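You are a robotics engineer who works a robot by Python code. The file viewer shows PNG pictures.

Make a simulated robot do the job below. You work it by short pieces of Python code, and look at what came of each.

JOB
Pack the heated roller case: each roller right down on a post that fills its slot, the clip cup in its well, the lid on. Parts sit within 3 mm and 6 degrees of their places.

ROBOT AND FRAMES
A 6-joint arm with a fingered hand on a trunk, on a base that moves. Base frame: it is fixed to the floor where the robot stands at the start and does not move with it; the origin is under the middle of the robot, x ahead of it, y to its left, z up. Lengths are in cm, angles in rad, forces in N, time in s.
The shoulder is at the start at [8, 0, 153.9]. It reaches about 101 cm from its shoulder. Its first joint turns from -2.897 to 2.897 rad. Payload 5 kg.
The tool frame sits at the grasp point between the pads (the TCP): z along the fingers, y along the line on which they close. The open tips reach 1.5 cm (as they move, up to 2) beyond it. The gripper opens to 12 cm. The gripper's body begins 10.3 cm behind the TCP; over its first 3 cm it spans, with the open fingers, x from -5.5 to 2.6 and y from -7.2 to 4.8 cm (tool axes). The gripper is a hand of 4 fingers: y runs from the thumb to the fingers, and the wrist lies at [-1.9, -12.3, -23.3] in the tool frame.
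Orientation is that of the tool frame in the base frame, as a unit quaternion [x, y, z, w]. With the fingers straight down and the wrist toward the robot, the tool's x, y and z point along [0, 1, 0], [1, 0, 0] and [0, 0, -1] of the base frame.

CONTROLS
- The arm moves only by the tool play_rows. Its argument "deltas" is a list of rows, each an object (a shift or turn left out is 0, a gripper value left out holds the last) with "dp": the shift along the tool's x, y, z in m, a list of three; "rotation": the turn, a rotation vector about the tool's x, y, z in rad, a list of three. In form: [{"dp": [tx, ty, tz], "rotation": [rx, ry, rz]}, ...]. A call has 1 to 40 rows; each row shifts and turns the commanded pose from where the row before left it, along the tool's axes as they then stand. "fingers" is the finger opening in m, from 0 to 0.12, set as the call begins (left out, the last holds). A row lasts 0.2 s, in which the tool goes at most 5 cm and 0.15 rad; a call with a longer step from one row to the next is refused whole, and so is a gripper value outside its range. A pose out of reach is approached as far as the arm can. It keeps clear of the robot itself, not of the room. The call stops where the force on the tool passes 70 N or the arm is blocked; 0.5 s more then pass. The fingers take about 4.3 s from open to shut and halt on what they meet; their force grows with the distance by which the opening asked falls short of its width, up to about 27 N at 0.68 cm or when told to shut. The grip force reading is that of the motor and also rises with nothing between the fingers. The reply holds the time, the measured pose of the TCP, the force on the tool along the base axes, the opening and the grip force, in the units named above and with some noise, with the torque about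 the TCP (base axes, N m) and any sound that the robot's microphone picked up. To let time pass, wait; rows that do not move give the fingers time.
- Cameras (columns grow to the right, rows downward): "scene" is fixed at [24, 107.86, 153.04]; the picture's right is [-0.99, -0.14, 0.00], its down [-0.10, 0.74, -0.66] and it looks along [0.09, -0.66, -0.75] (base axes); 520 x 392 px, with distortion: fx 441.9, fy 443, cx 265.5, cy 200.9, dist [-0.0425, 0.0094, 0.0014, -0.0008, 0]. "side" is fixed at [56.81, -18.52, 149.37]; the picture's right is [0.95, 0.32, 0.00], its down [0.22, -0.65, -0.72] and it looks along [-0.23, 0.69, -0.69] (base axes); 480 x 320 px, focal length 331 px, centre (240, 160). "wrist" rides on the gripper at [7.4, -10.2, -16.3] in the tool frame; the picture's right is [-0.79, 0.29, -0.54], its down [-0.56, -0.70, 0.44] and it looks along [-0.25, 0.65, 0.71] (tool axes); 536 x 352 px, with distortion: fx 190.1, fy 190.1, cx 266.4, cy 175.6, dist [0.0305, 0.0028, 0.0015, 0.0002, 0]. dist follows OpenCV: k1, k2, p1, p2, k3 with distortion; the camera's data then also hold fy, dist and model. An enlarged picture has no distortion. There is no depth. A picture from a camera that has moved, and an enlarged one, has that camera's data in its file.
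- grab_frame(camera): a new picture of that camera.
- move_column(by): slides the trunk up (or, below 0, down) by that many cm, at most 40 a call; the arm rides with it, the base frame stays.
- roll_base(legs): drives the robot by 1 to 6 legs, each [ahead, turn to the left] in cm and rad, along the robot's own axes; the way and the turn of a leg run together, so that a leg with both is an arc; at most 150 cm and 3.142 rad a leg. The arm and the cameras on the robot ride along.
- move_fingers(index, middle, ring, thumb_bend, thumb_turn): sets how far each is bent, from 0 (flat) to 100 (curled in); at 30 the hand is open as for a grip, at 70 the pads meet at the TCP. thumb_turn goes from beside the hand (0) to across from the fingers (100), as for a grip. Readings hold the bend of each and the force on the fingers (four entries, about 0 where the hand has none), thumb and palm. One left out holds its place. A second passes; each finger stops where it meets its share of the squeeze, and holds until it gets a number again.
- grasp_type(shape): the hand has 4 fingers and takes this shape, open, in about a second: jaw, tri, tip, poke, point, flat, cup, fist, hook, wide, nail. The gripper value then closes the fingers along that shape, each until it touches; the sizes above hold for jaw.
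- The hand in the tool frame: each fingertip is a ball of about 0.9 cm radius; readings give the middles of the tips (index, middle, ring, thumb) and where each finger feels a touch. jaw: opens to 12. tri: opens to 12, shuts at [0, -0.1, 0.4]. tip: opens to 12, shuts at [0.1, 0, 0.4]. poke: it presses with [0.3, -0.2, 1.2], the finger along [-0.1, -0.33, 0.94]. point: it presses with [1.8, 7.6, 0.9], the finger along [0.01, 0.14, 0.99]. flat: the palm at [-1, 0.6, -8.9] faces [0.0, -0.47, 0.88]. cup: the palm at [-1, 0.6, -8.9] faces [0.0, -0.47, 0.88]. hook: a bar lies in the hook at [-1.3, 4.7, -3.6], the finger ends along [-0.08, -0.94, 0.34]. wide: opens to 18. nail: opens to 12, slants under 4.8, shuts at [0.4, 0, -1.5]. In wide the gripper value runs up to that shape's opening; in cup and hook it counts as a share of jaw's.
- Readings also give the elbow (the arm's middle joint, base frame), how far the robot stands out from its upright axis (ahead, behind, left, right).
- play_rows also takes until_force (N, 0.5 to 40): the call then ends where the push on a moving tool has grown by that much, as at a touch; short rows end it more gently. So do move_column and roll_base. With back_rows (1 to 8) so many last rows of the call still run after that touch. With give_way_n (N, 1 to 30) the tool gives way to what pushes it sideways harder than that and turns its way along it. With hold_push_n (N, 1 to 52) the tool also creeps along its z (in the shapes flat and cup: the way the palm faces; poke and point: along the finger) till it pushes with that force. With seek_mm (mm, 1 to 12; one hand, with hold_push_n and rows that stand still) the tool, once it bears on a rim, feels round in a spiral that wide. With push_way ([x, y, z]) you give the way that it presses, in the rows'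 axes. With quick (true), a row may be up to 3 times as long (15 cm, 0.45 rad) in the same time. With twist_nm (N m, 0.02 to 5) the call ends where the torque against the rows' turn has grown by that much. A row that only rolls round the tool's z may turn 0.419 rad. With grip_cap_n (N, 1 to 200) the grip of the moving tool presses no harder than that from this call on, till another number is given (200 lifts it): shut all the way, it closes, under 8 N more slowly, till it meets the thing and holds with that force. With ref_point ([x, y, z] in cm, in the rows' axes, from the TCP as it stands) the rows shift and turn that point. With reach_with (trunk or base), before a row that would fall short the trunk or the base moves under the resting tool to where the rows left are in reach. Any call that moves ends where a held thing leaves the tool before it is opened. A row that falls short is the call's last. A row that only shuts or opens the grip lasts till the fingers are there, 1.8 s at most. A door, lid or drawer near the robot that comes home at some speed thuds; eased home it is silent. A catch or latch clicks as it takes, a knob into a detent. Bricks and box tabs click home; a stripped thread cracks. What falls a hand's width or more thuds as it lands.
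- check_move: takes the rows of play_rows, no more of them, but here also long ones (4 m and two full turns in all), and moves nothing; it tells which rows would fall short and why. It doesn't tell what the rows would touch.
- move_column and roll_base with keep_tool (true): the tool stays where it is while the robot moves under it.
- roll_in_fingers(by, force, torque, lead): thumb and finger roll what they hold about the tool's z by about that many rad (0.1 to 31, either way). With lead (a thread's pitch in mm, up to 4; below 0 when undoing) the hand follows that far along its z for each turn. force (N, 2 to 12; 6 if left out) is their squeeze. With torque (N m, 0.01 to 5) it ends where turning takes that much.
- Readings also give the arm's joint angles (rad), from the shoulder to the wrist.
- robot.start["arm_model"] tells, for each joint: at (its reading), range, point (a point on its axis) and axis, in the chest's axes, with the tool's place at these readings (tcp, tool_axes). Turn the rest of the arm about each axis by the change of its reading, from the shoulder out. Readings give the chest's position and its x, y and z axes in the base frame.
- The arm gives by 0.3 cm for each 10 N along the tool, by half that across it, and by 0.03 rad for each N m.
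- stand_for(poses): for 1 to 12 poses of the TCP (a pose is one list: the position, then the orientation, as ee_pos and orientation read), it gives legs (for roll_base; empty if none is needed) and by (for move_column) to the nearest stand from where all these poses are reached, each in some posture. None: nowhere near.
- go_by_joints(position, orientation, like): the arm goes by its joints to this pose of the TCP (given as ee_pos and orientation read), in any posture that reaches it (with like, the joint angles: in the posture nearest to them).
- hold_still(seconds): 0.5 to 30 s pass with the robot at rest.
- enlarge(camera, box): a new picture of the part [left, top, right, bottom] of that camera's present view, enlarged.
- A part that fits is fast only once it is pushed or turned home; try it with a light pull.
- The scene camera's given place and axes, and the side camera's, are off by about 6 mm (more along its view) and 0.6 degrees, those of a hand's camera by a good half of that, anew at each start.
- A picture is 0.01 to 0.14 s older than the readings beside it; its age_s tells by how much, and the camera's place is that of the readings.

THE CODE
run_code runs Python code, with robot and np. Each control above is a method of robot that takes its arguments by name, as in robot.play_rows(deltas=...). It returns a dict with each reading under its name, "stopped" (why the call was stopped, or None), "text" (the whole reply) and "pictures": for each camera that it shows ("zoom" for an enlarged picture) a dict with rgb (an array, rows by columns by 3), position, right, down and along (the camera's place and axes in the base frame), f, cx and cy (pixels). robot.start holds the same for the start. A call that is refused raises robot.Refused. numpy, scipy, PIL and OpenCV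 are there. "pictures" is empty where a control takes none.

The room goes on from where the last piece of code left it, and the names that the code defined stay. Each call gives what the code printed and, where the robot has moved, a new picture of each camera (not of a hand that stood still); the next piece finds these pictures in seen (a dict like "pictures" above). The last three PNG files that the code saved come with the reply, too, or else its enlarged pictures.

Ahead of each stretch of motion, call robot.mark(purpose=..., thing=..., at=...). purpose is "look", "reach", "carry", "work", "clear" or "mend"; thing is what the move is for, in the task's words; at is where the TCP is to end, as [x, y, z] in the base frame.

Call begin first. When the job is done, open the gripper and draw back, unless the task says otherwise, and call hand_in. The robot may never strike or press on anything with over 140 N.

Request:
begin()

```text
The code runs in /workdir/runs/start0.
t: 0.0
ee_pos: [3.6, 59.48, 107.14]
orientation: [0.707, 0.707, 0.0, -0.001]
wrist_force: [0.5, 0.5, -1.9]
ft_torque: [-0.01, -0.04, -0.01]
finger_gap: 11.95
gripper_force: 0.1
shape: jaw
bend: [30.0, 30.0, 30.0, 30.0, 97.0]
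finger forces: [0.0, 0.0, 0.0, 0.0, 0.0, 0.1]
fingertips: [[0.81, 6.81, 0.36], [-1.31, 6.78, 0.45], [-3.58, 6.88, -0.01], [0.02, -6.89, 0.22]]
joint angles: [-1.852, 0.611, 0.0, 1.302, -0.693, -2.011, 1.578]
elbow: [0.66, 25.47, 122.86]
trunk travel left (down, up): [-81.8, 2.2]
robot x, y, heading: [0.15, 0.27, 0.001]
stands out: [29.6, 29.6, 68.6, 33.8]
chest position: [0.07, -0.02, 153.91]
chest axes: [[1.0, 0.0, 0.0], [0.0, 1.0, -0.0002], [0.0, 0.0002, 1.0]]
at 0 s; pictures: scene, wrist, side
```

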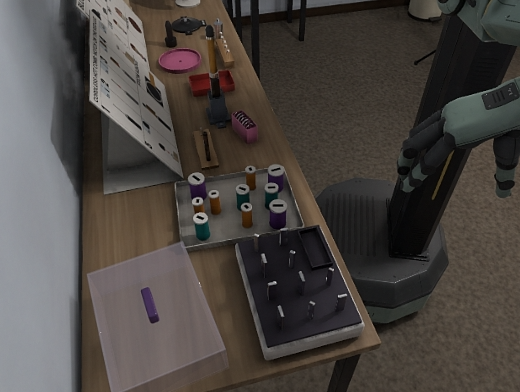

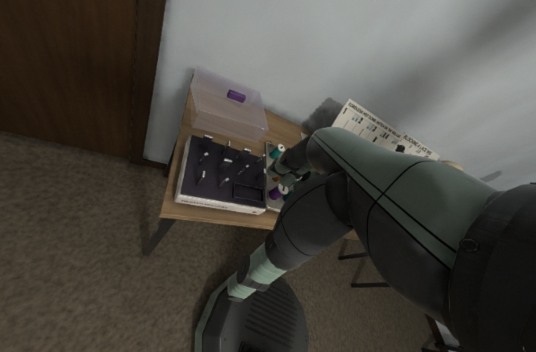

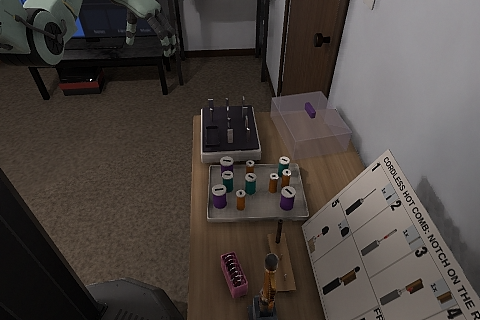

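```python
from PIL import Image
import cv2, json
print(robot.start.keys())
for c,p in robot.start['pictures'].items():
    print(c,{k:v for k,v in p.items() if k!='rgb'})
print(robot.start['arm_model'])
Z={}
def zoom(name,cam,box,save=True):
    r=robot.enlarge(camera=cam,box=box)
    p=r['pictures']['zoom']; Z[name]=p
    if save: Image.fromarray(p['rgb']).save(name+'.png')
    print(name,p['rgb'].shape,{k:v for k,v in p.items() if k!='rgb'})
    return p
zoom('sc_case','scene',[225,215,375,365]);
zoom('sc_tray','scene',[168,150,308,255]);
zoom('sc_cup','scene',[180,70,290,175]);
```

```text
dict_keys(['stopped', 'text', 't', 'ee_pos', 'orientation', 'wrist_force', 'ft_torque', 'finger_gap', 'gripper_force', 'shape', 'bend', 'finger forces', 'fingertips', 'joint angles', 'elbow', 'trunk travel left (down, up)', 'robot x, y, heading', 'stands out', 'chest position', 'chest axes', 'pictures', 'arm_model'])
scene {'position': array([ 24.  , 107.86, 153.04]), 'right': array([-0.9902, -0.1399,  0.    ]), 'down': array([-0.1049,  0.7421, -0.662 ]), 'along': array([ 0.0926, -0.6555, -0.7495]), 'f': 441.9, 'cx': 265.5, 'cy': 200.9, 'fy': 443.0, 'dist': array([-0.0425,  0.0094,  0.0014, -0.0008,  0.    ]), 'model': 'radial', 'age_s': 0.097}
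wrist {'position': array([ -6.46,  66.76, 123.36]), 'right': array([ 0.287 , -0.7892,  0.5429]), 'down': array([-0.7004, -0.5595, -0.4432]), 'along': array([ 0.6535, -0.2531, -0.7134]), 'f': 190.1, 'cx': 266.4, 'cy': 175.6, 'fy': 190.1, 'dist': array([0.0305, 0.0028, 0.0015, 0.0002, 0.    ]), 'model': 'radial', 'age_s': 0.112}
side {'position': array([ 56.81, -18.52, 149.37]), 'right': array([0.9484, 0.317 , 0.    ]), 'down': array([ 0.2186, -0.654 , -0.7243]), 'along': array([-0.2296,  0.6869, -0.6895]), 'f': 331.2, 'cx': 240.0, 'cy': 160.0, 'age_s': 0.084}
{'at': [-1.85197, 0.61156, 0.0, 1.30132, -0.69307, -2.0101, 1.57848], 'range': [[-2.86234, 2.86234], [-1.15192, 2.16421], [0.0, 0.0], [0.03491, 2.56563], [-2.86234, 2.86234], [-2.00713, 2.00713], [-3.00197, 3.00197]], 'point': [[8.0, -0.03, 10.51], [8.0, -0.03, 0.01], [6.05, 6.71, -9.99], [0.63, 25.47, -31.1], [-2.57, 36.57, -31.1], [-8.61, 57.48, -23.34], [-4.4, 57.48, -28.93]], 'axis': [[0.0, 0.0002, -1.0], [0.9607, 0.2775, 0.0001], [0.0, 0.0, 0.0], [0.9607, 0.2775, 0.0001], [-0.2614, 0.905, 0.3356], [0.7986, 0.0075, 0.6019], [0.6019, 0.0002, -0.7986]], 'slides': [False, False, False, False, False, False, False], 'tcp': [3.68, 59.43, -46.64], 'tool_axes': [[0.0, 1.0, 0.0002], [1.0, 0.0, 0.0001], [0.0001, 0.0002, -1.0]]}
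sc_case (392, 520, 3) {'position': array([ 24.  , 107.86, 153.04]), 'right': array([-0.9902, -0.1399,  0.    ]), 'down': array([-0.1049,  0.7421, -0.662 ]), 'along': array([ 0.0926, -0.6555, -0.7495]), 'f': 1147.6, 'cx': 169.3, 'cy': -36.5, 'age_s': 0.097}
sc_tray (392, 520, 3) {'position': array([ 24.  , 107.86, 153.04]), 'right': array([-0.9902, -0.1399,  0.    ]), 'down': array([-0.1049,  0.7421, -0.662 ]), 'along': array([ 0.0926, -0.6555, -0.7495]), 'f': 1637.6, 'cx': 362.1, 'cy': 189.9, 'age_s': 0.097}
sc_cup (392, 520, 3) {'position': array([ 24.  , 107.86, 153.04]), 'right': array([-0.9902, -0.1399,  0.    ]), 'down': array([-0.1049,  0.7421, -0.662 ]), 'along': array([ 0.0926, -0.6555, -0.7495]), 'f': 1638.7, 'cx': 373.5, 'cy': 487.4, 'age_s': 0.097}
at 0 s; pictures: sc_case.png, sc_tray.png, sc_cup.png
```

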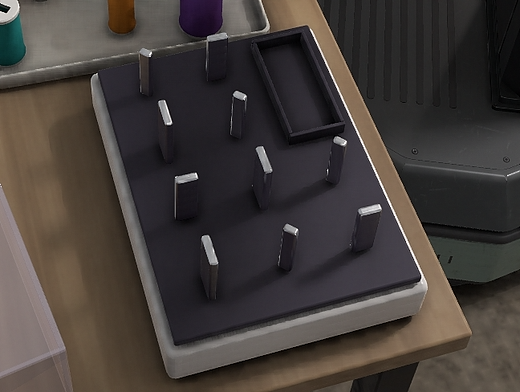

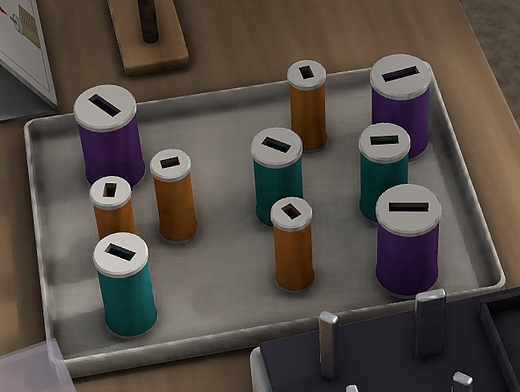

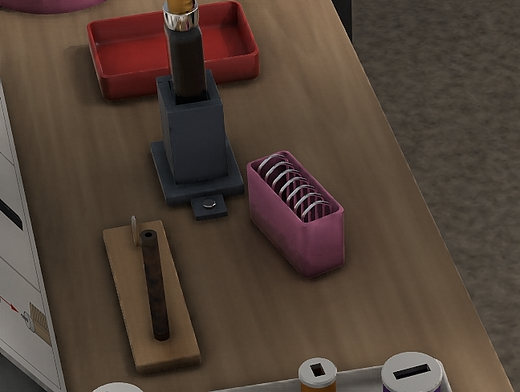

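```python
zoom('sd_case','side',[175,90,285,170]);
zoom('sd_tray','side',[198,148,316,226]);
zoom('sd_lid','side',[255,85,370,165]);
```

```text
sd_case (320, 480, 3) {'position': array([ 56.81, -18.52, 149.37]), 'right': array([0.9484, 0.317 , 0.    ]), 'down': array([ 0.2186, -0.654 , -0.7243]), 'along': array([-0.2296,  0.6869, -0.6895]), 'f': 1324.9, 'cx': 280.0, 'cy': 280.0, 'age_s': 0.084}
sd_tray (320, 480, 3) {'position': array([ 56.81, -18.52, 149.37]), 'right': array([0.9484, 0.317 , 0.    ]), 'down': array([ 0.2186, -0.654 , -0.7243]), 'along': array([-0.2296,  0.6869, -0.6895]), 'f': 1347.3, 'cx': 170.8, 'cy': 50.2, 'age_s': 0.084}
sd_lid (320, 480, 3) {'position': array([ 56.81, -18.52, 149.37]), 'right': array([0.9484, 0.317 , 0.    ]), 'down': array([ 0.2186, -0.654 , -0.7243]), 'along': array([-0.2296,  0.6869, -0.6895]), 'f': 1324.9, 'cx': -50.0, 'cy': 300.0, 'age_s': 0.084}
at 0 s; pictures: sd_case.png, sd_tray.png, sd_lid.png
```

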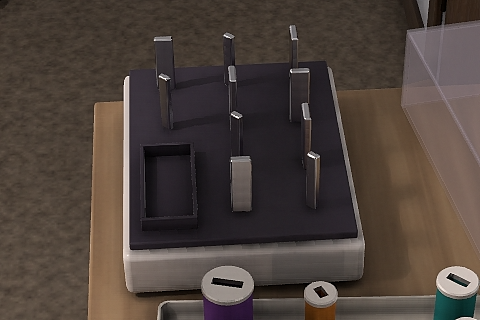

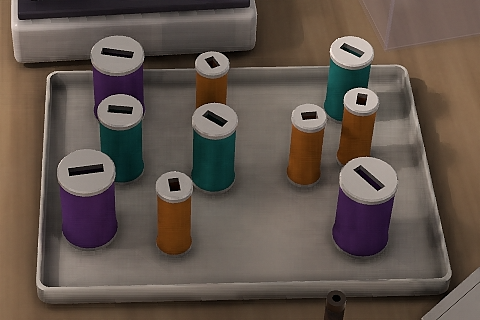

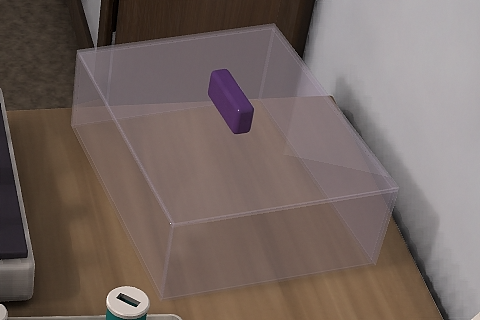

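```python
zoom('sd_cup','side',[190,240,280,305]);
zoom('sc_lid','scene',[70,232,260,392]);
zoom('wr_case','wrist',[160,60,320,230]);
```

```text
sd_cup (320, 480, 3) {'position': array([ 56.81, -18.52, 149.37]), 'right': array([0.9484, 0.317 , 0.    ]), 'down': array([ 0.2186, -0.654 , -0.7243]), 'along': array([-0.2296,  0.6869, -0.6895]), 'f': 1630.6, 'cx': 264.6, 'cy': -393.8, 'age_s': 0.084}
sc_lid (392, 520, 3) {'position': array([ 24.  , 107.86, 153.04]), 'right': array([-0.9902, -0.1399,  0.    ]), 'down': array([-0.1049,  0.7421, -0.662 ]), 'along': array([ 0.0926, -0.6555, -0.7495]), 'f': 1068.6, 'cx': 505.9, 'cy': -75.0, 'age_s': 0.097}
wr_case (351, 536, 3) {'position': array([ -6.46,  66.76, 123.36]), 'right': array([ 0.287 , -0.7892,  0.5429]), 'down': array([-0.7004, -0.5595, -0.4432]), 'along': array([ 0.6535, -0.2531, -0.7134]), 'f': 395.4, 'cx': 321.9, 'cy': 238.1, 'age_s': 0.112}
at 0 s; pictures: sd_cup.png, sc_lid.png, wr_case.png
```

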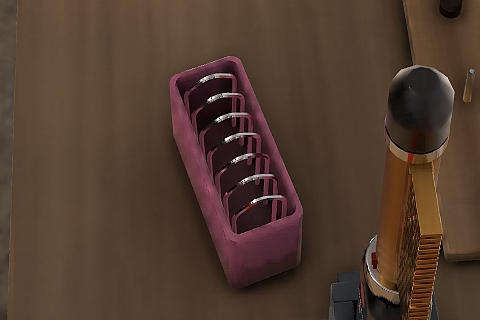

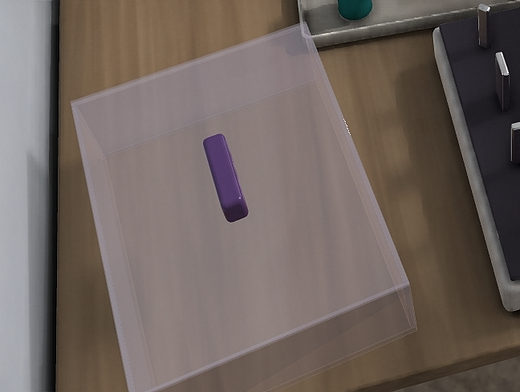

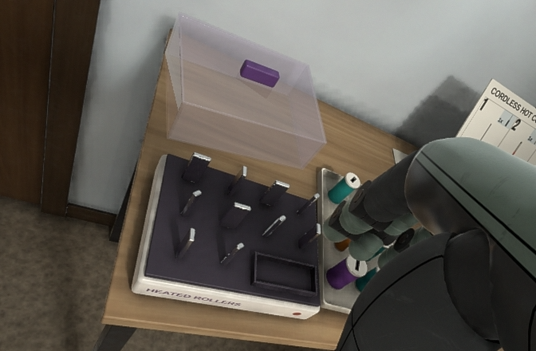

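```python
import time
from scipy.spatial.transform import Rotation as Rot
from scipy.optimize import least_squares
P0=robot.start['pictures']
FM={'scene':441.9*6,'side':331.2*6,'wrist':190.1*6}
def tiles(cam,box,z=6,rep=1):
    W,H={'scene':(520,392),'side':(480,320),'wrist':(536,352)}[cam]
    w,h=W/z,H/z
    nx=max(1,int(np.ceil((box[2]-box[0]-w)/(w*0.88)))+1); ny=max(1,int(np.ceil((box[3]-box[1]-h)/(h*0.88)))+1)
    xs=np.linspace(box[0],box[2]-w,nx) if nx>1 else [(box[0]+box[2]-w)/2]
    ys=np.linspace(box[1],box[3]-h,ny) if ny>1 else [(box[1]+box[3]-h)/2]
    out=[]
    for y in ys:
        for x in xs:
            x=min(max(x,0),W-w); y_=min(max(y,0),H-h)
            for k in range(rep):
                r=robot.enlarge(camera=cam,box=[float(x),float(y_),float(x+w),float(y_+h)])
                out.append(r['pictures']['zoom'])
    return out
def mosaic(cam,box,z=6,rep=1):
    T=tiles(cam,box,z,rep); F=FM[cam]
    ext=np.array([[(-t['cx'])/t['f'],(-t['cy'])/t['f'],(t['rgb'].shape[1]-t['cx'])/t['f'],(t['rgb'].shape[0]-t['cy'])/t['f']] for t in T])*F
    x0,y0=np.floor(ext[:,:2].min(0)); x1,y1=np.ceil(ext[:,2:].max(0))
    W,H=int(x1-x0),int(y1-y0)
    acc=np.zeros((H,W,3),np.float32); wt=np.zeros((H,W),np.float32)
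    for t in T:
        s=F/t['f']
        M=np.array([[s,0,-x0-s*t['cx']],[0,s,-y0-s*t['cy']]])
        h,w=t['rgb'].shape[:2]
        m=np.minimum.outer(np.minimum(np.arange(h),np.arange(h)[::-1]),np.minimum(np.arange(w),np.arange(w)[::-1])).astype(np.float32)
        m=np.clip(m-1,0,20)
        a=cv2.warpAffine(t['rgb'].astype(np.float32),M,(W,H),flags=cv2.INTER_CUBIC); mm=cv2.warpAffine(m,M,(W,H))
        acc+=a*mm[...,None]; wt+=mm
    img=np.clip(acc/np.maximum(wt,1e-6)[...,None],0,255).astype(np.uint8)
    t=T[0]
    return dict(rgb=img,f=F,cx=-x0,cy=-y0,position=t['position'],right=t['right'],down=t['down'],along=t['along'],cam=cam)
t0=time.time()
MS=mosaic('scene',[75,95,390,392]); print(time.time()-t0,MS['rgb'].shape,MS['cx'],MS['cy'])
MD=mosaic('side',[185,85,365,305]); print(time.time()-t0,MD['rgb'].shape,MD['cx'],MD['cy'])
Image.fromarray(MS['rgb']).save('MS.png');Image.fromarray(MD['rgb']).save('MD.png')
```

```text
10.308801412582397 (1800, 1915, 3) 1158.0 642.0
14.825331211090088 (1322, 1082, 3) 331.0 451.0
at 0 s; pictures: MS.png, MD.png
```

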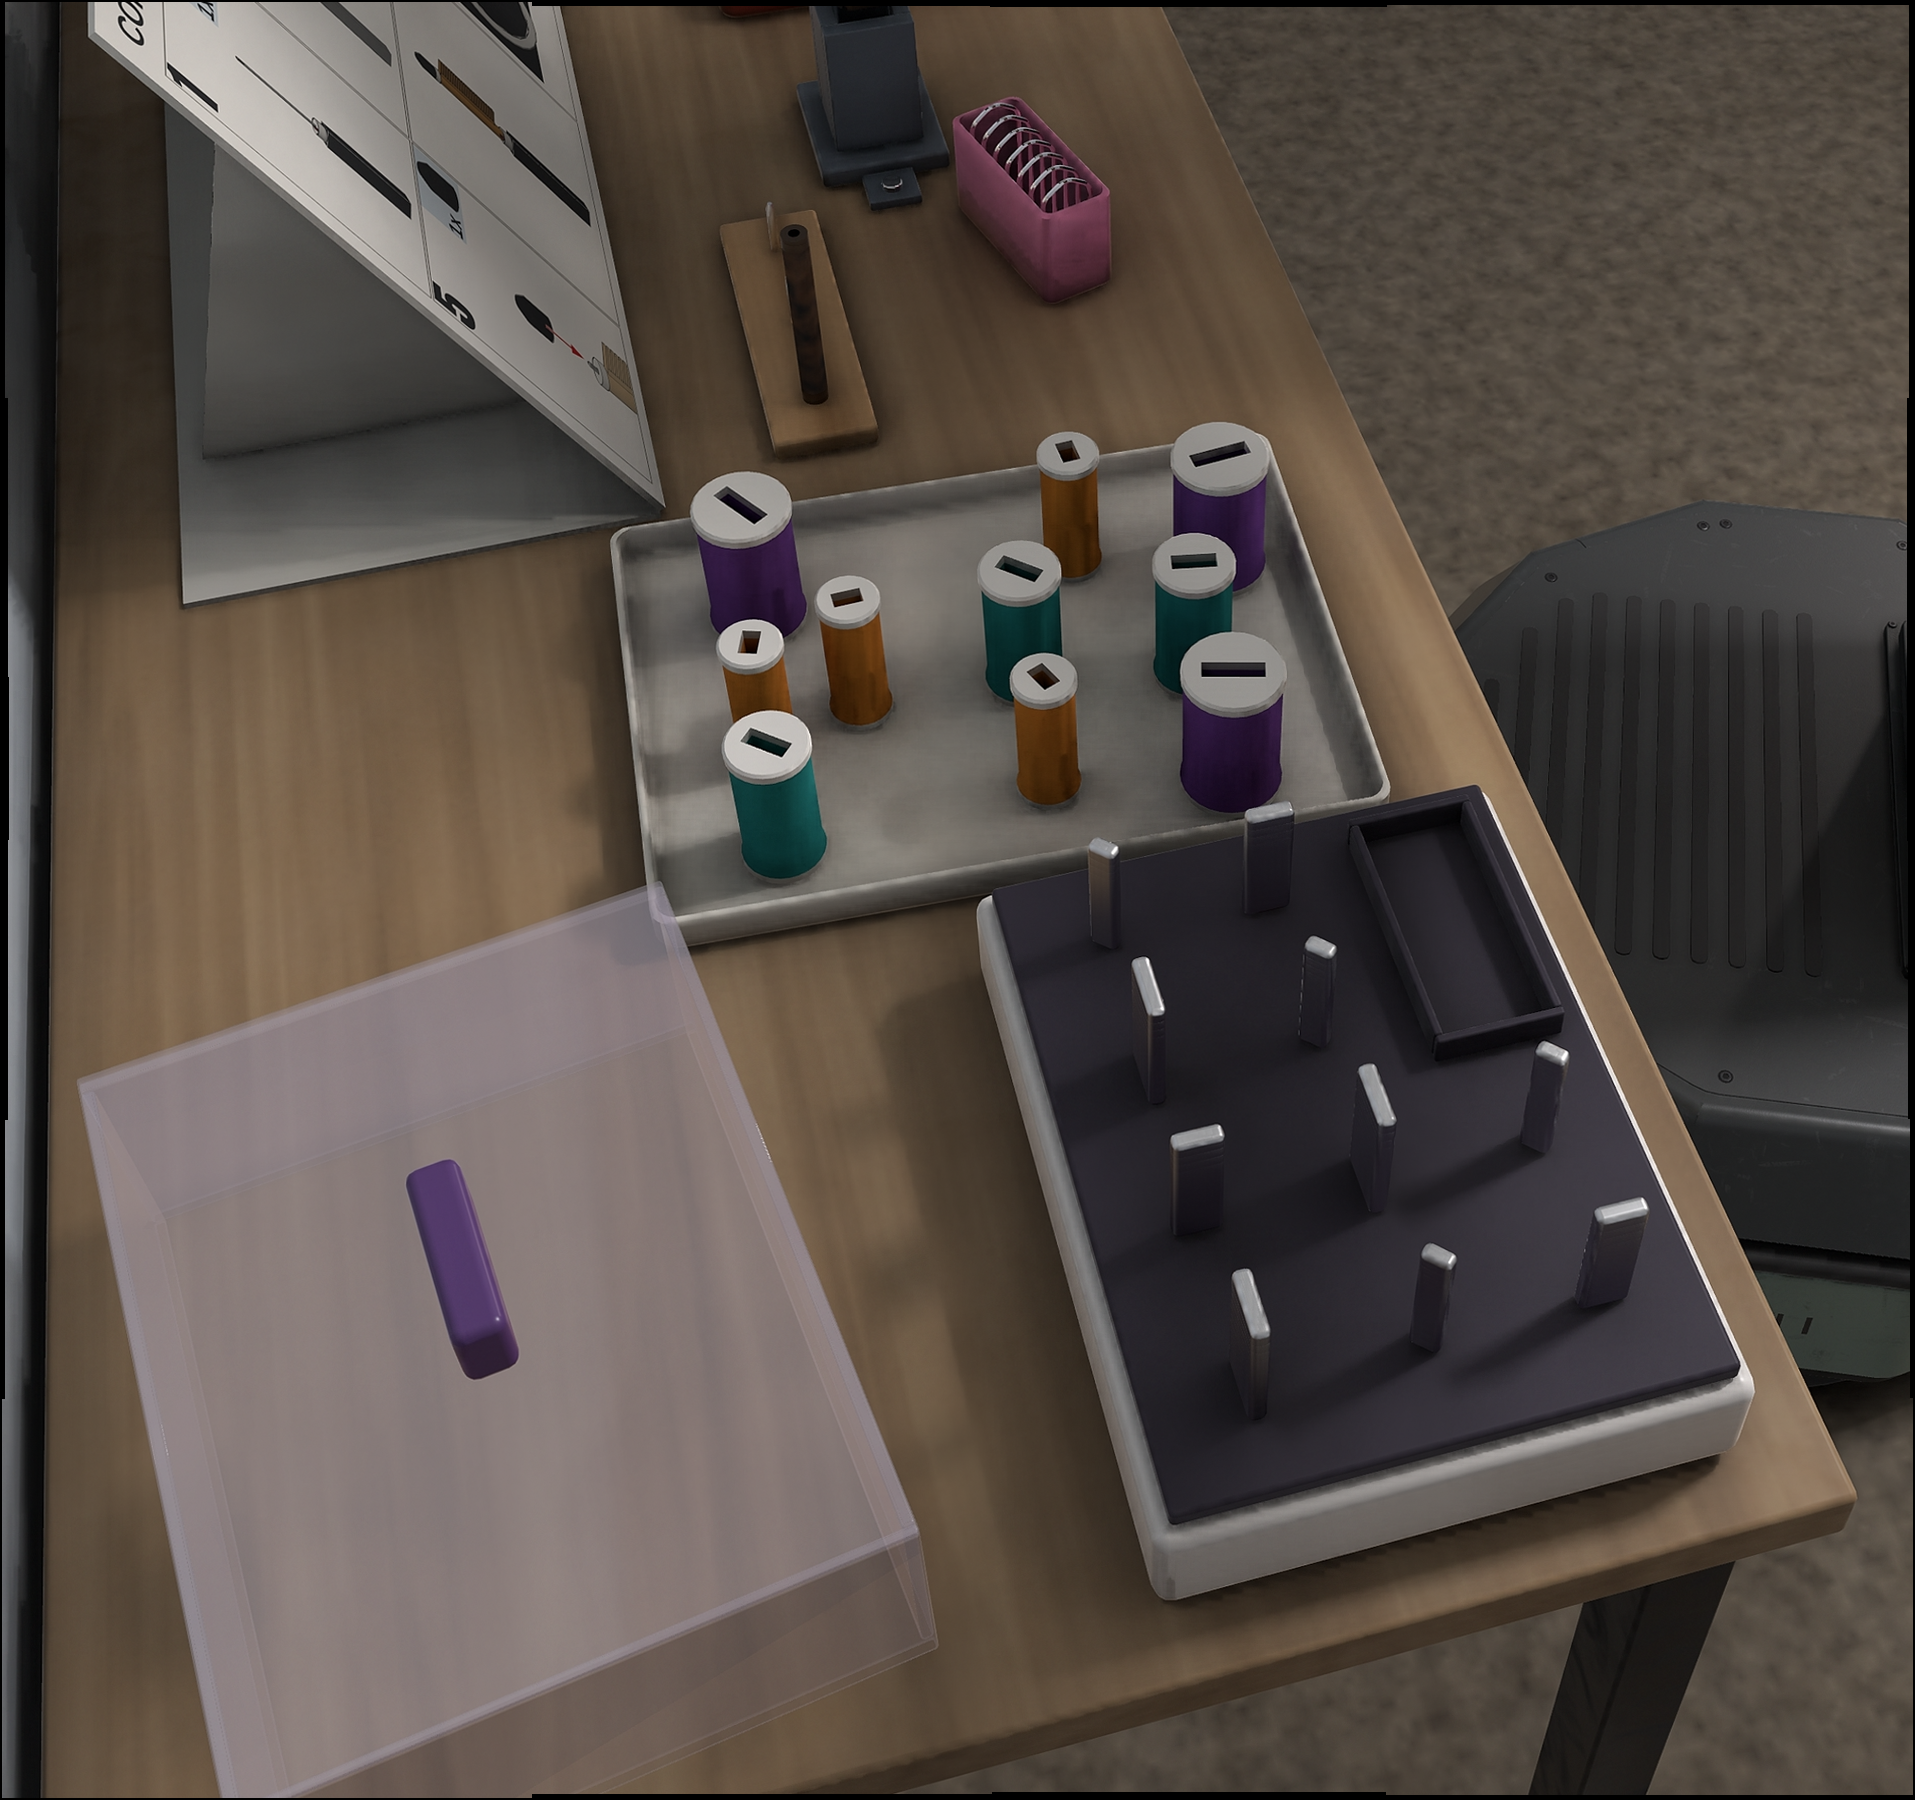

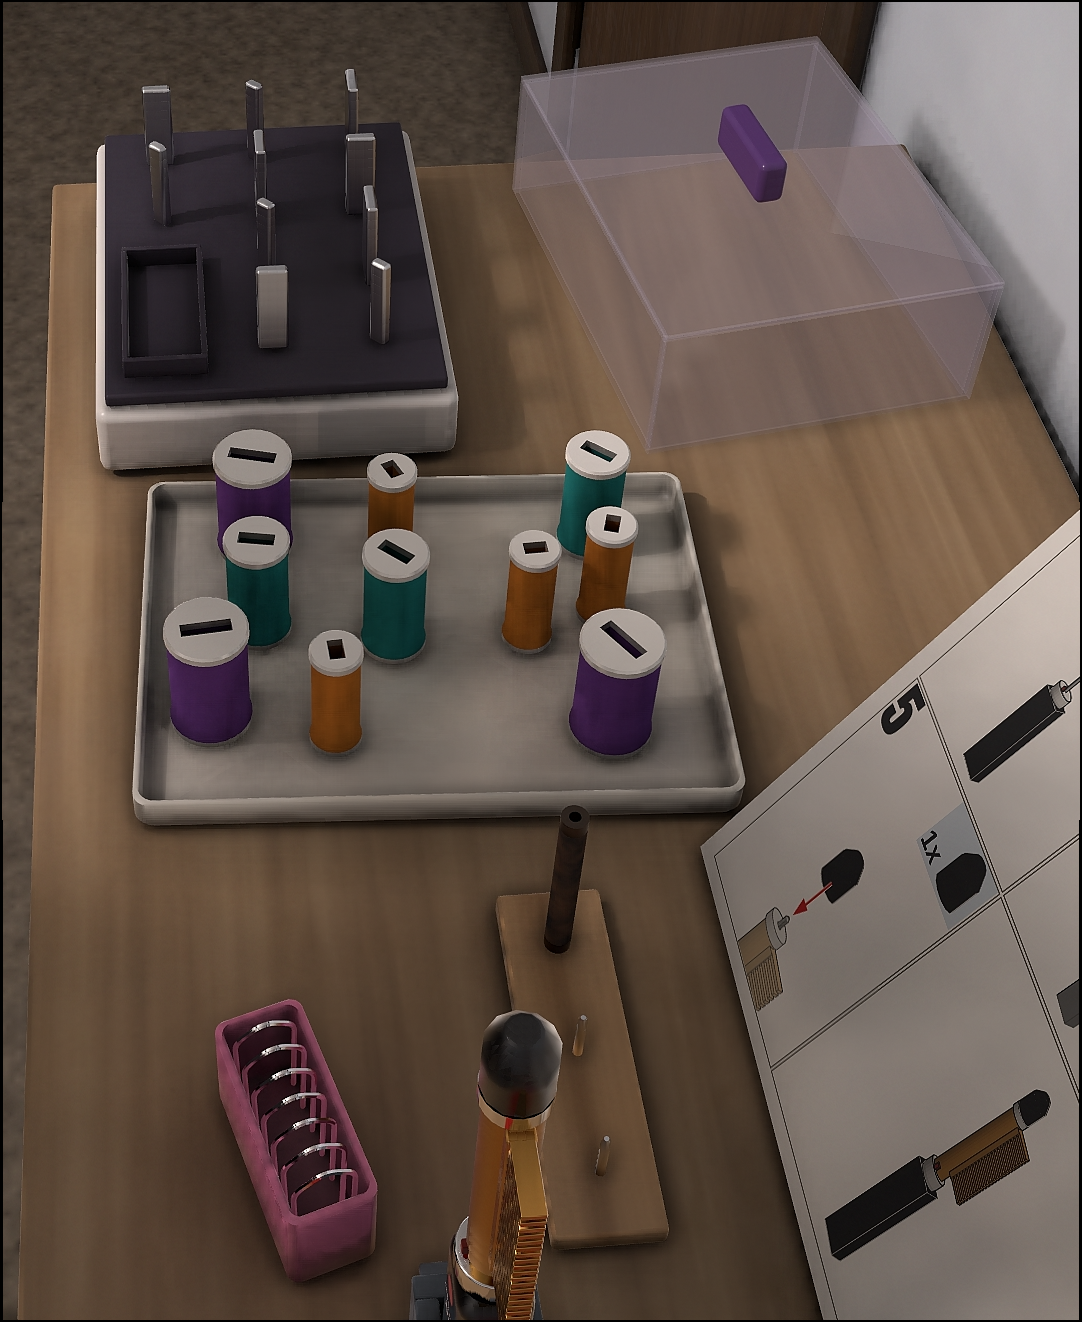

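```python
MW0=mosaic('wrist',[160,60,300,225])
HS0=mosaic('scene',[385,80,520,210])
HD0=mosaic('side',[90,0,190,70])
Image.fromarray(MW0['rgb']).save('MW0.png');Image.fromarray(HS0['rgb']).save('HS0.png');Image.fromarray(HD0['rgb']).save('HD0.png')
for m in (MW0,HS0,HD0): print(m['rgb'].shape,m['cx'],m['cy'],m['position'])
```

```text
(985, 840, 3) 636.0 689.0 [ -6.46  66.76 123.36]
(801, 838, 3) -719.0 742.0 [ 24.   107.86 153.04]
(421, 601, 3) 900.0 960.0 [ 56.81 -18.52 149.37]
at 0 s; pictures: MW0.png, HS0.png, HD0.png
```

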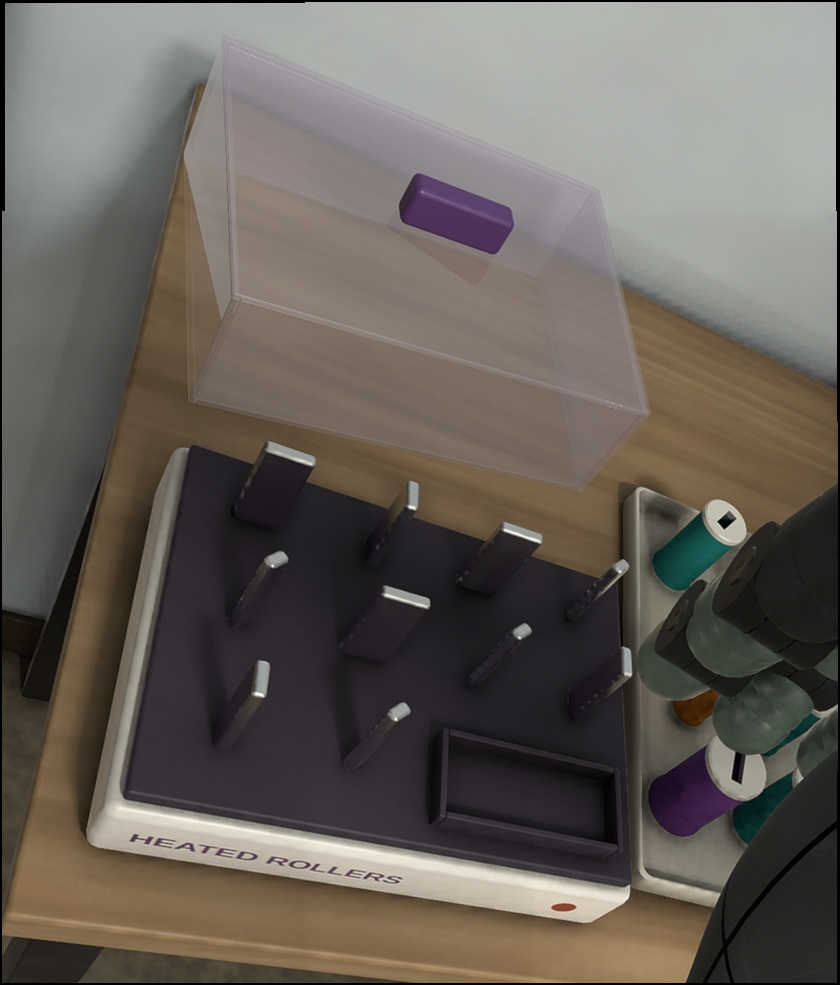

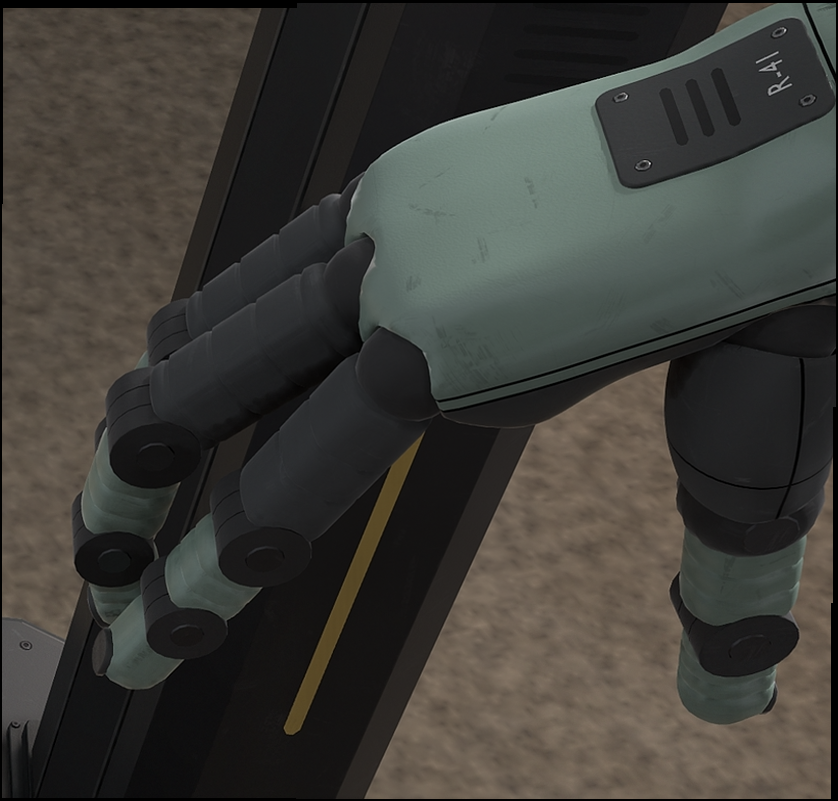

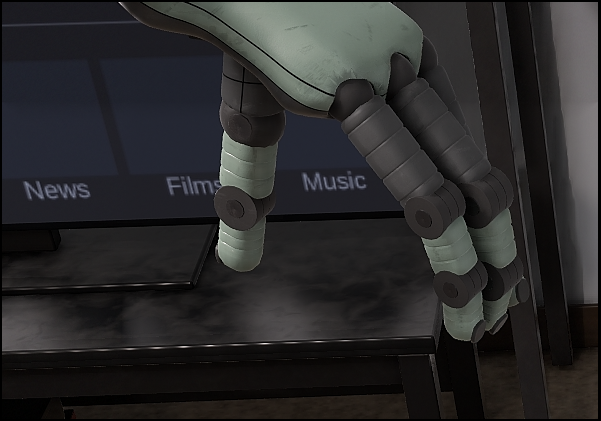

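```python
def ortho(R):
    u,s,v=np.linalg.svd(R); return u@v
CAL={'scene':np.zeros(6),'side':np.zeros(6),'wrist':np.zeros(6)}
def campose(m,cal=None):
    c=CAL[m['cam']] if cal is None else cal
    R=ortho(np.array([m['right'],m['down'],m['along']]).T)
    return np.array(m['position'])+R@c[:3], R@Rot.from_rotvec(c[3:6]).as_matrix()
def proj(m,X,cal=None):
    p,R=campose(m,cal); Y=(np.asarray(X,float)-p)@R
    return np.stack([m['cx']+m['f']*Y[...,0]/Y[...,2],m['cy']+m['f']*Y[...,1]/Y[...,2]],-1)
def ray(m,uv,cal=None):
    p,R=campose(m,cal); uv=np.asarray(uv,float)
    d=np.stack([(uv[...,0]-m['cx'])/m['f'],(uv[...,1]-m['cy'])/m['f'],np.ones(uv.shape[:-1])],-1)@R.T
    return p,d/np.linalg.norm(d,axis=-1,keepdims=True)
def onz(m,uv,z):
    p,d=ray(m,uv); return p+d*((z-p[2])/d[...,2])[...,None]
def tri(obs):
    A=np.zeros((3,3));b=np.zeros(3)
    for m,uv in obs:
        p,d=ray(m,uv);M=np.eye(3)-np.outer(d,d);A+=M;b+=M@p
    X=np.linalg.solve(A,b)
    return X,[np.round(proj(m,X)-uv,1) for m,uv in obs]
PT={'a':((1104,847),(380,263),(618,568)),'b':((1269,811),(272,269),(626,663)),'c':((1148,985),(370,198),(522,533)),'d':((1320,945),(265,203),(521,632)),
'e':((1197,1135),(360,137),(412,498)),'f':((1377,1094),(260,142),(406,597)),'g':((1552,1051),(157,147),(399,711)),'h':((1251,1302),(351,80),(290,454)),
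'i':((1438,1255),(254,85),(276,559)),'j':((1621,1209),(156,89),(261,679)),
'P1':((741,505),(622,639),None),'P2':((1220,454),(205,628),None),'P3':((1233,669),(252,455),None),'T1':((767,743),(598,451),(727,520)),'T2':((1019,569),(396,552),None),
'T3':((1194,561),(256,539),None),'O1':((750,642),(612,523),None),'O2':((847,598),(535,547),None),'O3':((1068,452),(336,649),None),'O4':((1043,677),(391,469),None),
'L1':((660,882),(666,337),(650,413)),'L2':((78,1081),(1004,283),(598,189)),'L3':((918,1527),(521,76),(235,297)),'L3b':((938,1645),(513,190),(190,401)),'L4':(None,(818,37),(223,36)),
'tab':((1857,1494),(53,185),(4,917))}
for k,v in PT.items():
    X,e=tri([(m,np.array(uv)) for m,uv in zip((MS,MD,MW0),v) if uv]); print(k,X.round(2),e)
st=robot.start; Rt=Rot.from_quat(st['orientation']).as_matrix(); tips=np.array(st['ee_pos'])+np.array(st['fingertips'])@Rt.T
print(tips,proj(HS0,tips),proj(HD0,tips),proj(MW0,tips))
```

```text
a [33.26 57.61 86.31] [array([-13.7, -18. ]), array([-13.7,   6.2]), array([-13.1,  -9.9])]
b [28.25 55.44 86.39] [array([-13.3, -19.6]), array([-12.7,   4.7]), array([-15.7,  -9. ])]
c [31.17 62.54 86.4 ] [array([-15.2, -21.8]), array([-12.8,   6.8]), array([-16.1, -11.1])]
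d [26.11 60.42 86.46] [array([-13.5, -20.5]), array([-11.7,   5.5]), array([-16.7, -10.5])]
e [29.01 67.5  86.43] [array([-15.4, -23.2]), array([-12.5,   8.4]), array([-17.6, -14.6])]
f [24.   65.42 86.51] [array([-16.4, -23.9]), array([-11.6,   6.2]), array([-20.1, -12.3])]
g [18.94 63.26 86.6 ] [array([-14.5, -23.6]), array([-9.5,  4.6]), array([-21.5, -10.1])]
h [26.89 72.53 86.51] [array([-17.7, -26. ]), array([-11.4,   8.6]), array([-20.8, -16. ])]
i [21.87 70.39 86.56] [array([-17.2, -25.9]), array([-10.6,   7.3]), array([-22.8, -14.8])]
j [16.83 68.24 86.65] [array([-16.4, -26.6]), array([-9.8,  6.4]), array([-25.6, -14.1])]
P1 [49.93 41.07 81.84] [array([-18.1,  -0.2]), array([-15.1,   0.3])]
P2 [32.18 35.93 81.84] [array([-10.7,   2. ]), array([-9.1, -1.4])]
P3 [30.39 46.91 82.14] [array([-12.7,   2.2]), array([-9.2, -1.3])]
T1 [46.22 51.75 82.35] [array([-17.7, -19.4]), array([-16.2,   5.5]), array([-11.6,  -5.6])]
T2 [38.87 43.   81.94] [array([-15.1,   1.5]), array([-11.8,  -0.9])]
T3 [32.46 41.75 81.97] [array([-12.4,   2. ]), array([-9.7, -1.3])]
O1 [47.91 47.87 82.01] [array([-19.6,  -0. ]), array([-14.8,   0.3])]
O2 [44.88 45.28 81.97] [array([-17.6,   0.5]), array([-13.6,  -0.2])]
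O3 [38.07 36.6  81.81] [array([-13.6,   1.6]), array([-11.7,  -1.1])]
O4 [37.06 48.13 82.07] [array([-14.7,   1.5]), array([-10.7,  -0.8])]
L1 [47.82 59.17 83.93] [array([-19.6, -20.3]), array([-16.8,   7.7]), array([-11.2,  -7.7])]
L2 [63.63 68.87 83.81] [array([-24.2, -22.7]), array([-18. ,  11.3]), array([-8.9, -8.2])]
L3 [35.14 79.17 84.19] [array([-20.4, -26.8]), array([-13.1,  11.3]), array([-18.6, -18.8])]
L3b [35.19 79.24 76.13] [array([-22.4, -27.1]), array([-12.,   8.]), array([-18.9, -12.7])]
L4 [51.38 88.56 84.37] [array([-8.6, 13.1]), array([ -0.3, -19.5])]
tab [ 8.4  70.87 76.35] [array([-17.8, -27.6]), array([-6.3,  4.7]), array([-30.3,  -8.4])]
[[ 10.4094848   60.2905152  106.77151417]
 [ 10.37935542  58.17064458 106.6785582 ]
 [ 10.48000368  55.89999632 107.13520509]
 [ -3.29030426  59.50030426 106.92977412]] [[106.41935242 608.74299306]
 [101.32217622 551.13334253]
 [ 95.82097151 475.59997017]
 [686.61560667 637.94348054]] [[498.52637388 309.39164601]
 [477.52622117 330.67262457]
 [455.05167059 343.2499462 ]
 [236.59816208 272.87702098]] [[ 679.8362759   649.67217602]
 [ 752.22340009  707.36527047]
 [ 843.7135972   751.94775082]
 [ 469.56402488 1354.76731736]]
at 0 s; pictures: none, as the robot has not moved
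```

```python
keys=list(PT); 
grp={k:('post' if len(k)==1 else 'rol' if k[0] in 'PTO' else 'lid' if k in('L1','L2','L3','L4') else 'tab') for k in keys}
X0=np.array([tri([(m,np.array(uv)) for m,uv in zip((MS,MD,MW0),PT[k]) if uv])[0] for k in keys])
G=['post','rol','lid','tab']
tipobs=[(HS0,0,(134,658),8),(HS0,3,(722,686),10),(HD0,3,(240,251),4),(HD0,2,(462,322),4),(HD0,1,(487,312),5),(MW0,0,(672,666),8),(MW0,1,(750,717),8)]
def res(x):
    cal={'scene':x[:6],'side':x[6:12],'wrist':x[12:18]}; z=dict(zip(G,x[18:22])); XY=x[22:].reshape(-1,2); r=[]
    for k,xy in zip(keys,XY):
        X=np.r_[xy,z[grp[k]]]
        for m,uv in zip((MS,MD,MW0),PT[k]):
            if uv: r+=list((proj(m,X,cal[m['cam']])-uv)/(1 if grp[k] in('post','rol') else 2.5))
    for m,i,uv,s in tipobs: r+=list((proj(m,tips[i],cal[m['cam']])-uv)/s)
    for c,s in (('scene',1),('side',1),('wrist',.55)):
        r+=list(cal[c]/(s*np.array([.5,.5,.8,.009,.009,.009])))
    return np.array(r)
x0=np.r_[np.zeros(18),86.4,82,84,76,X0[:,:2].ravel()]
s=least_squares(res,x0); x=s.x
np.set_printoptions(suppress=True,linewidth=160,precision=3)
print(x[:18].reshape(3,6),x[18:22],np.sqrt(np.mean(s.fun**2)))
C=np.linalg.inv(s.jac.T@s.jac); print(np.sqrt(np.diag(C))[:26])
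CAL.update(scene=x[:6].copy(),side=x[6:12].copy(),wrist=x[12:18].copy()); ZZ=dict(zip(G,x[18:22]))
W={k:np.r_[xy,ZZ[grp[k]]] for k,xy in zip(keys,x[22:].reshape(-1,2))}
for k,v in PT.items():
    X,e=tri([(m,np.array(uv)) for m,uv in zip((MS,MD,MW0),v) if uv]); print(k,W[k].round(2),X.round(2),e)
for m,i,uv,s_ in tipobs: print(m['cam'],i,proj(m,tips[i])-uv)
```

```text
[[-0.188 -0.409  0.208  0.011 -0.007  0.001]
 [-0.092 -0.079  0.805 -0.008 -0.004 -0.003]
 [ 0.088 -0.259 -0.855 -0.001  0.    -0.001]] [86.431 82.639 84.169 76.075] 0.4659901336310779
[0.266 0.228 0.367 0.003 0.003 0.003 0.327 0.281 0.535 0.002 0.003 0.003 0.122 0.117 0.179 0.003 0.003 0.003 0.158 0.182 0.188 0.233 0.172 0.148 0.15  0.139]
a [33.69 56.82 86.43] [33.68 56.83 86.4 ] [array([0.9, 1.9]), array([-0.2,  0.3]), array([ 1.3, -0.7])]
b [28.7  54.6  86.43] [28.71 54.6  86.43] [array([-0.1, -0.2]), array([-0.6,  0.4]), array([-0.2, -0.7])]
c [31.56 61.81 86.43] [31.56 61.8  86.44] [array([ 0.1, -0.2]), array([ 0.2, -0.1]), array([-0.1,  0.1])]
d [26.53 59.62 86.43] [26.52 59.63 86.43] [array([0.6, 0.8]), array([0. , 0.1]), array([ 0.6, -0.2])]
e [29.36 66.8  86.43] [29.35 66.8  86.41] [array([1.1, 0.4]), array([-0.2,  0.6]), array([ 0.3, -1.1])]
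f [24.35 64.68 86.43] [24.37 64.68 86.43] [array([-1.1, -0.4]), array([-0.3, -0.2]), array([-0.4,  0.3])]
g [19.33 62.48 86.43] [19.33 62.48 86.44] [array([-0.3,  0. ]), array([ 0.5, -0.4]), array([0., 1.])]
h [27.19 71.88 86.43] [27.18 71.88 86.44] [array([ 0.3, -0.4]), array([ 0.3, -0. ]), array([-0.2,  0.1])]
i [22.18 69.7  86.43] [22.18 69.7  86.43] [array([-0.3, -0.1]), array([ 0.1, -0.2]), array([-0.1,  0.4])]
j [17.15 67.51 86.43] [17.15 67.51 86.44] [array([-0.4, -0.5]), array([-0.3,  0.2]), array([-0.5, -0.4])]
P1 [50.31 39.81 82.64] [50.31 39.81 82.65] [array([0.4, 0. ]), array([ 0.4, -0. ])]
P2 [32.82 34.56 82.64] [32.82 34.56 82.63] [array([ 0.3, -0.1]), array([0.3, 0. ])]
P3 [30.97 45.42 82.64] [30.97 45.42 82.66] [array([-0.1,  0. ]), array([-0.1, -0. ])]
T1 [46.57 51.04 82.64] [46.58 51.03 82.67] [array([-1.1, -1. ]), array([ 0. , -0.5]), array([-0.6,  0.7])]
T2 [39.38 41.62 82.64] [39.38 41.61 82.62] [array([-0.2,  0. ]), array([-0.1, -0. ])]
T3 [33.06 40.33 82.64] [33.06 40.33 82.63] [array([-0.1,  0. ]), array([-0.1, -0. ])]
O1 [48.29 46.54 82.64] [48.29 46.54 82.65] [array([-0.2,  0. ]), array([-0.2,  0. ])]
O2 [45.31 43.93 82.64] [45.31 43.93 82.64] [array([ 0.1, -0. ]), array([0.1, 0. ])]
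O3 [38.63 35.27 82.64] [38.63 35.27 82.63] [array([-0.3,  0. ]), array([-0.3, -0. ])]
O4 [37.57 46.7  82.64] [37.57 46.69 82.62] [array([ 0.6, -0.1]), array([0.5, 0. ])]
L1 [48.11 58.5  84.17] [48.12 58.51 84.2 ] [array([-1.5, -0.3]), array([-0.3, -0.6]), array([-0.2,  0.8])]
L2 [63.7  68.34 84.17] [63.71 68.34 84.17] [array([-0.6, -0.2]), array([ 0.5, -1. ]), array([-0.2,  1.1])]
L3 [35.36 78.56 84.17] [35.35 78.56 84.19] [array([ 0.7, -0.3]), array([-0.5,  1. ]), array([-0.2, -1.7])]
L3b [35.4  78.59 76.07] [35.42 78.59 76.12] [array([-1.7, -1. ]), array([-0. , -0.6]), array([-0.7,  1. ])]
L4 [51.04 88.47 84.17] [51.06 88.5  84.12] [array([-0. ,  0.1]), array([-0. , -0.1])]
tab [ 8.65 70.13 76.07] [ 8.63 70.13 76.03] [array([1.6, 0.7]), array([0.6, 0. ]), array([1. , 0.1])]
scene 0 [ 2.091 -4.885]
scene 3 [-0.339 -3.928]
side 3 [ 1.683 -0.385]
side 2 [-0.109  0.003]
side 1 [-2.364 -2.619]
wrist 0 [ 1.86  -4.255]
wrist 1 [-6.067  0.295]
at 0 s; pictures: none, as the robot has not moved
```

```python
def topview(m,c,half,z,ppc=60):
    hx,hy=(half,half) if np.isscalar(half) else half
    nx,ny=int(2*hx*ppc),int(2*hy*ppc)
    gx,gy=np.meshgrid((np.arange(nx)-(nx-1)/2)/ppc,-(np.arange(ny)-(ny-1)/2)/ppc)
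    X=np.stack([c[0]+gx,c[1]+gy,np.full_like(gx,z)],-1); uv=proj(m,X).astype(np.float32)
    return cv2.remap(m['rgb'],uv[...,0],uv[...,1],cv2.INTER_CUBIC),X
def slotfit(m,c,z,half=2.3,ppc=60):
    im,X=topview(m,c,half,z,ppc); g=cv2.GaussianBlur(im.min(2).astype(np.float32),(0,0),1)
    n=g.shape[0]; rr=np.hypot(X[...,0]-c[0],X[...,1]-c[1])
    lev=np.percentile(g[rr<1.0],80)
    mask=(g<lev*0.82).astype(np.uint8)
    nl,lab=cv2.connectedComponents(mask); l=lab[n//2,n//2]
    pts=X[lab==l][:,:2]
    (cx,cy),(w,h),a=cv2.minAreaRect((pts-c[:2]).astype(np.float32)*100)
    if w<h: w,h,a=h,w,a+90
    return im,np.array([c[0]+cx/100,c[1]+cy/100]),w/100,h/100,a%180
RK=['P1','P2','P3','T1','T2','T3','O1','O2','O3','O4']; rows=[[],[]]; SL={}
for k in RK:
    o=[]
    for i,m in enumerate((MS,MD)):
        im,c,w,h,a=slotfit(m,W[k],W[k][2]); rows[i].append(im); o.append(np.r_[c,w,h,a])
    print(k,o); SL[k]=np.mean(o,0)
Image.fromarray(np.vstack([np.hstack(rows[0][:5]),np.hstack(rows[1][:5]),np.hstack(rows[0][5:]),np.hstack(rows[1][5:])])).save('a.png')
PK=list('abcdefghij')
ims=[[topview(m,W[k],1.5,W[k][2],90)[0] for k in PK] for m in (MS,MD,MW0)]
Image.fromarray(np.vstack([np.hstack(r[:5]) for r in ims]+[np.hstack(r[5:]) for r in ims])).save('b.png')
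```

```text
P1 [array([ 50.372,  39.784,   2.316,   0.716, 146.553]), array([ 50.331,  39.831,   2.307,   0.708, 146.646])]
P2 [array([32.855, 34.556,  2.31 ,  0.724, 28.46 ]), array([32.81 , 34.606,  2.314,  0.721, 28.496])]
P3 [array([30.969, 45.409,  2.31 ,  0.715,  7.829]), array([30.94 , 45.458,  2.312,  0.741,  7.461])]
T1 [array([ 46.593,  51.013,   1.708,   0.723, 162.759]), array([ 46.574,  51.051,   1.71 ,   0.727, 162.429])]
T2 [array([ 39.389,  41.589,   1.71 ,   0.72 , 161.075]), array([ 39.36 ,  41.642,   1.707,   0.707, 160.974])]
T3 [array([33.075, 40.314,  1.708,  0.723, 12.665]), array([33.037, 40.366,  1.719,  0.721, 12.529])]
O1 [array([48.324, 46.52 ,  1.125,  0.711, 95.356]), array([48.297, 46.558,  1.115,  0.717, 95.194])]
O2 [array([45.344, 43.894,  1.116,  0.723, 25.346]), array([45.311, 43.936,  1.112,  0.72 , 25.56 ])]
O3 [array([ 38.655,  35.212,   1.132,   0.713, 117.3  ]), array([ 38.619,  35.27 ,   1.113,   0.707, 117.216])]
O4 [array([ 37.597,  46.665,   1.122,   0.715, 136.637]), array([ 37.574,  46.711,   1.123,   0.707, 136.548])]
at 0 s; pictures: a.png, b.png
```

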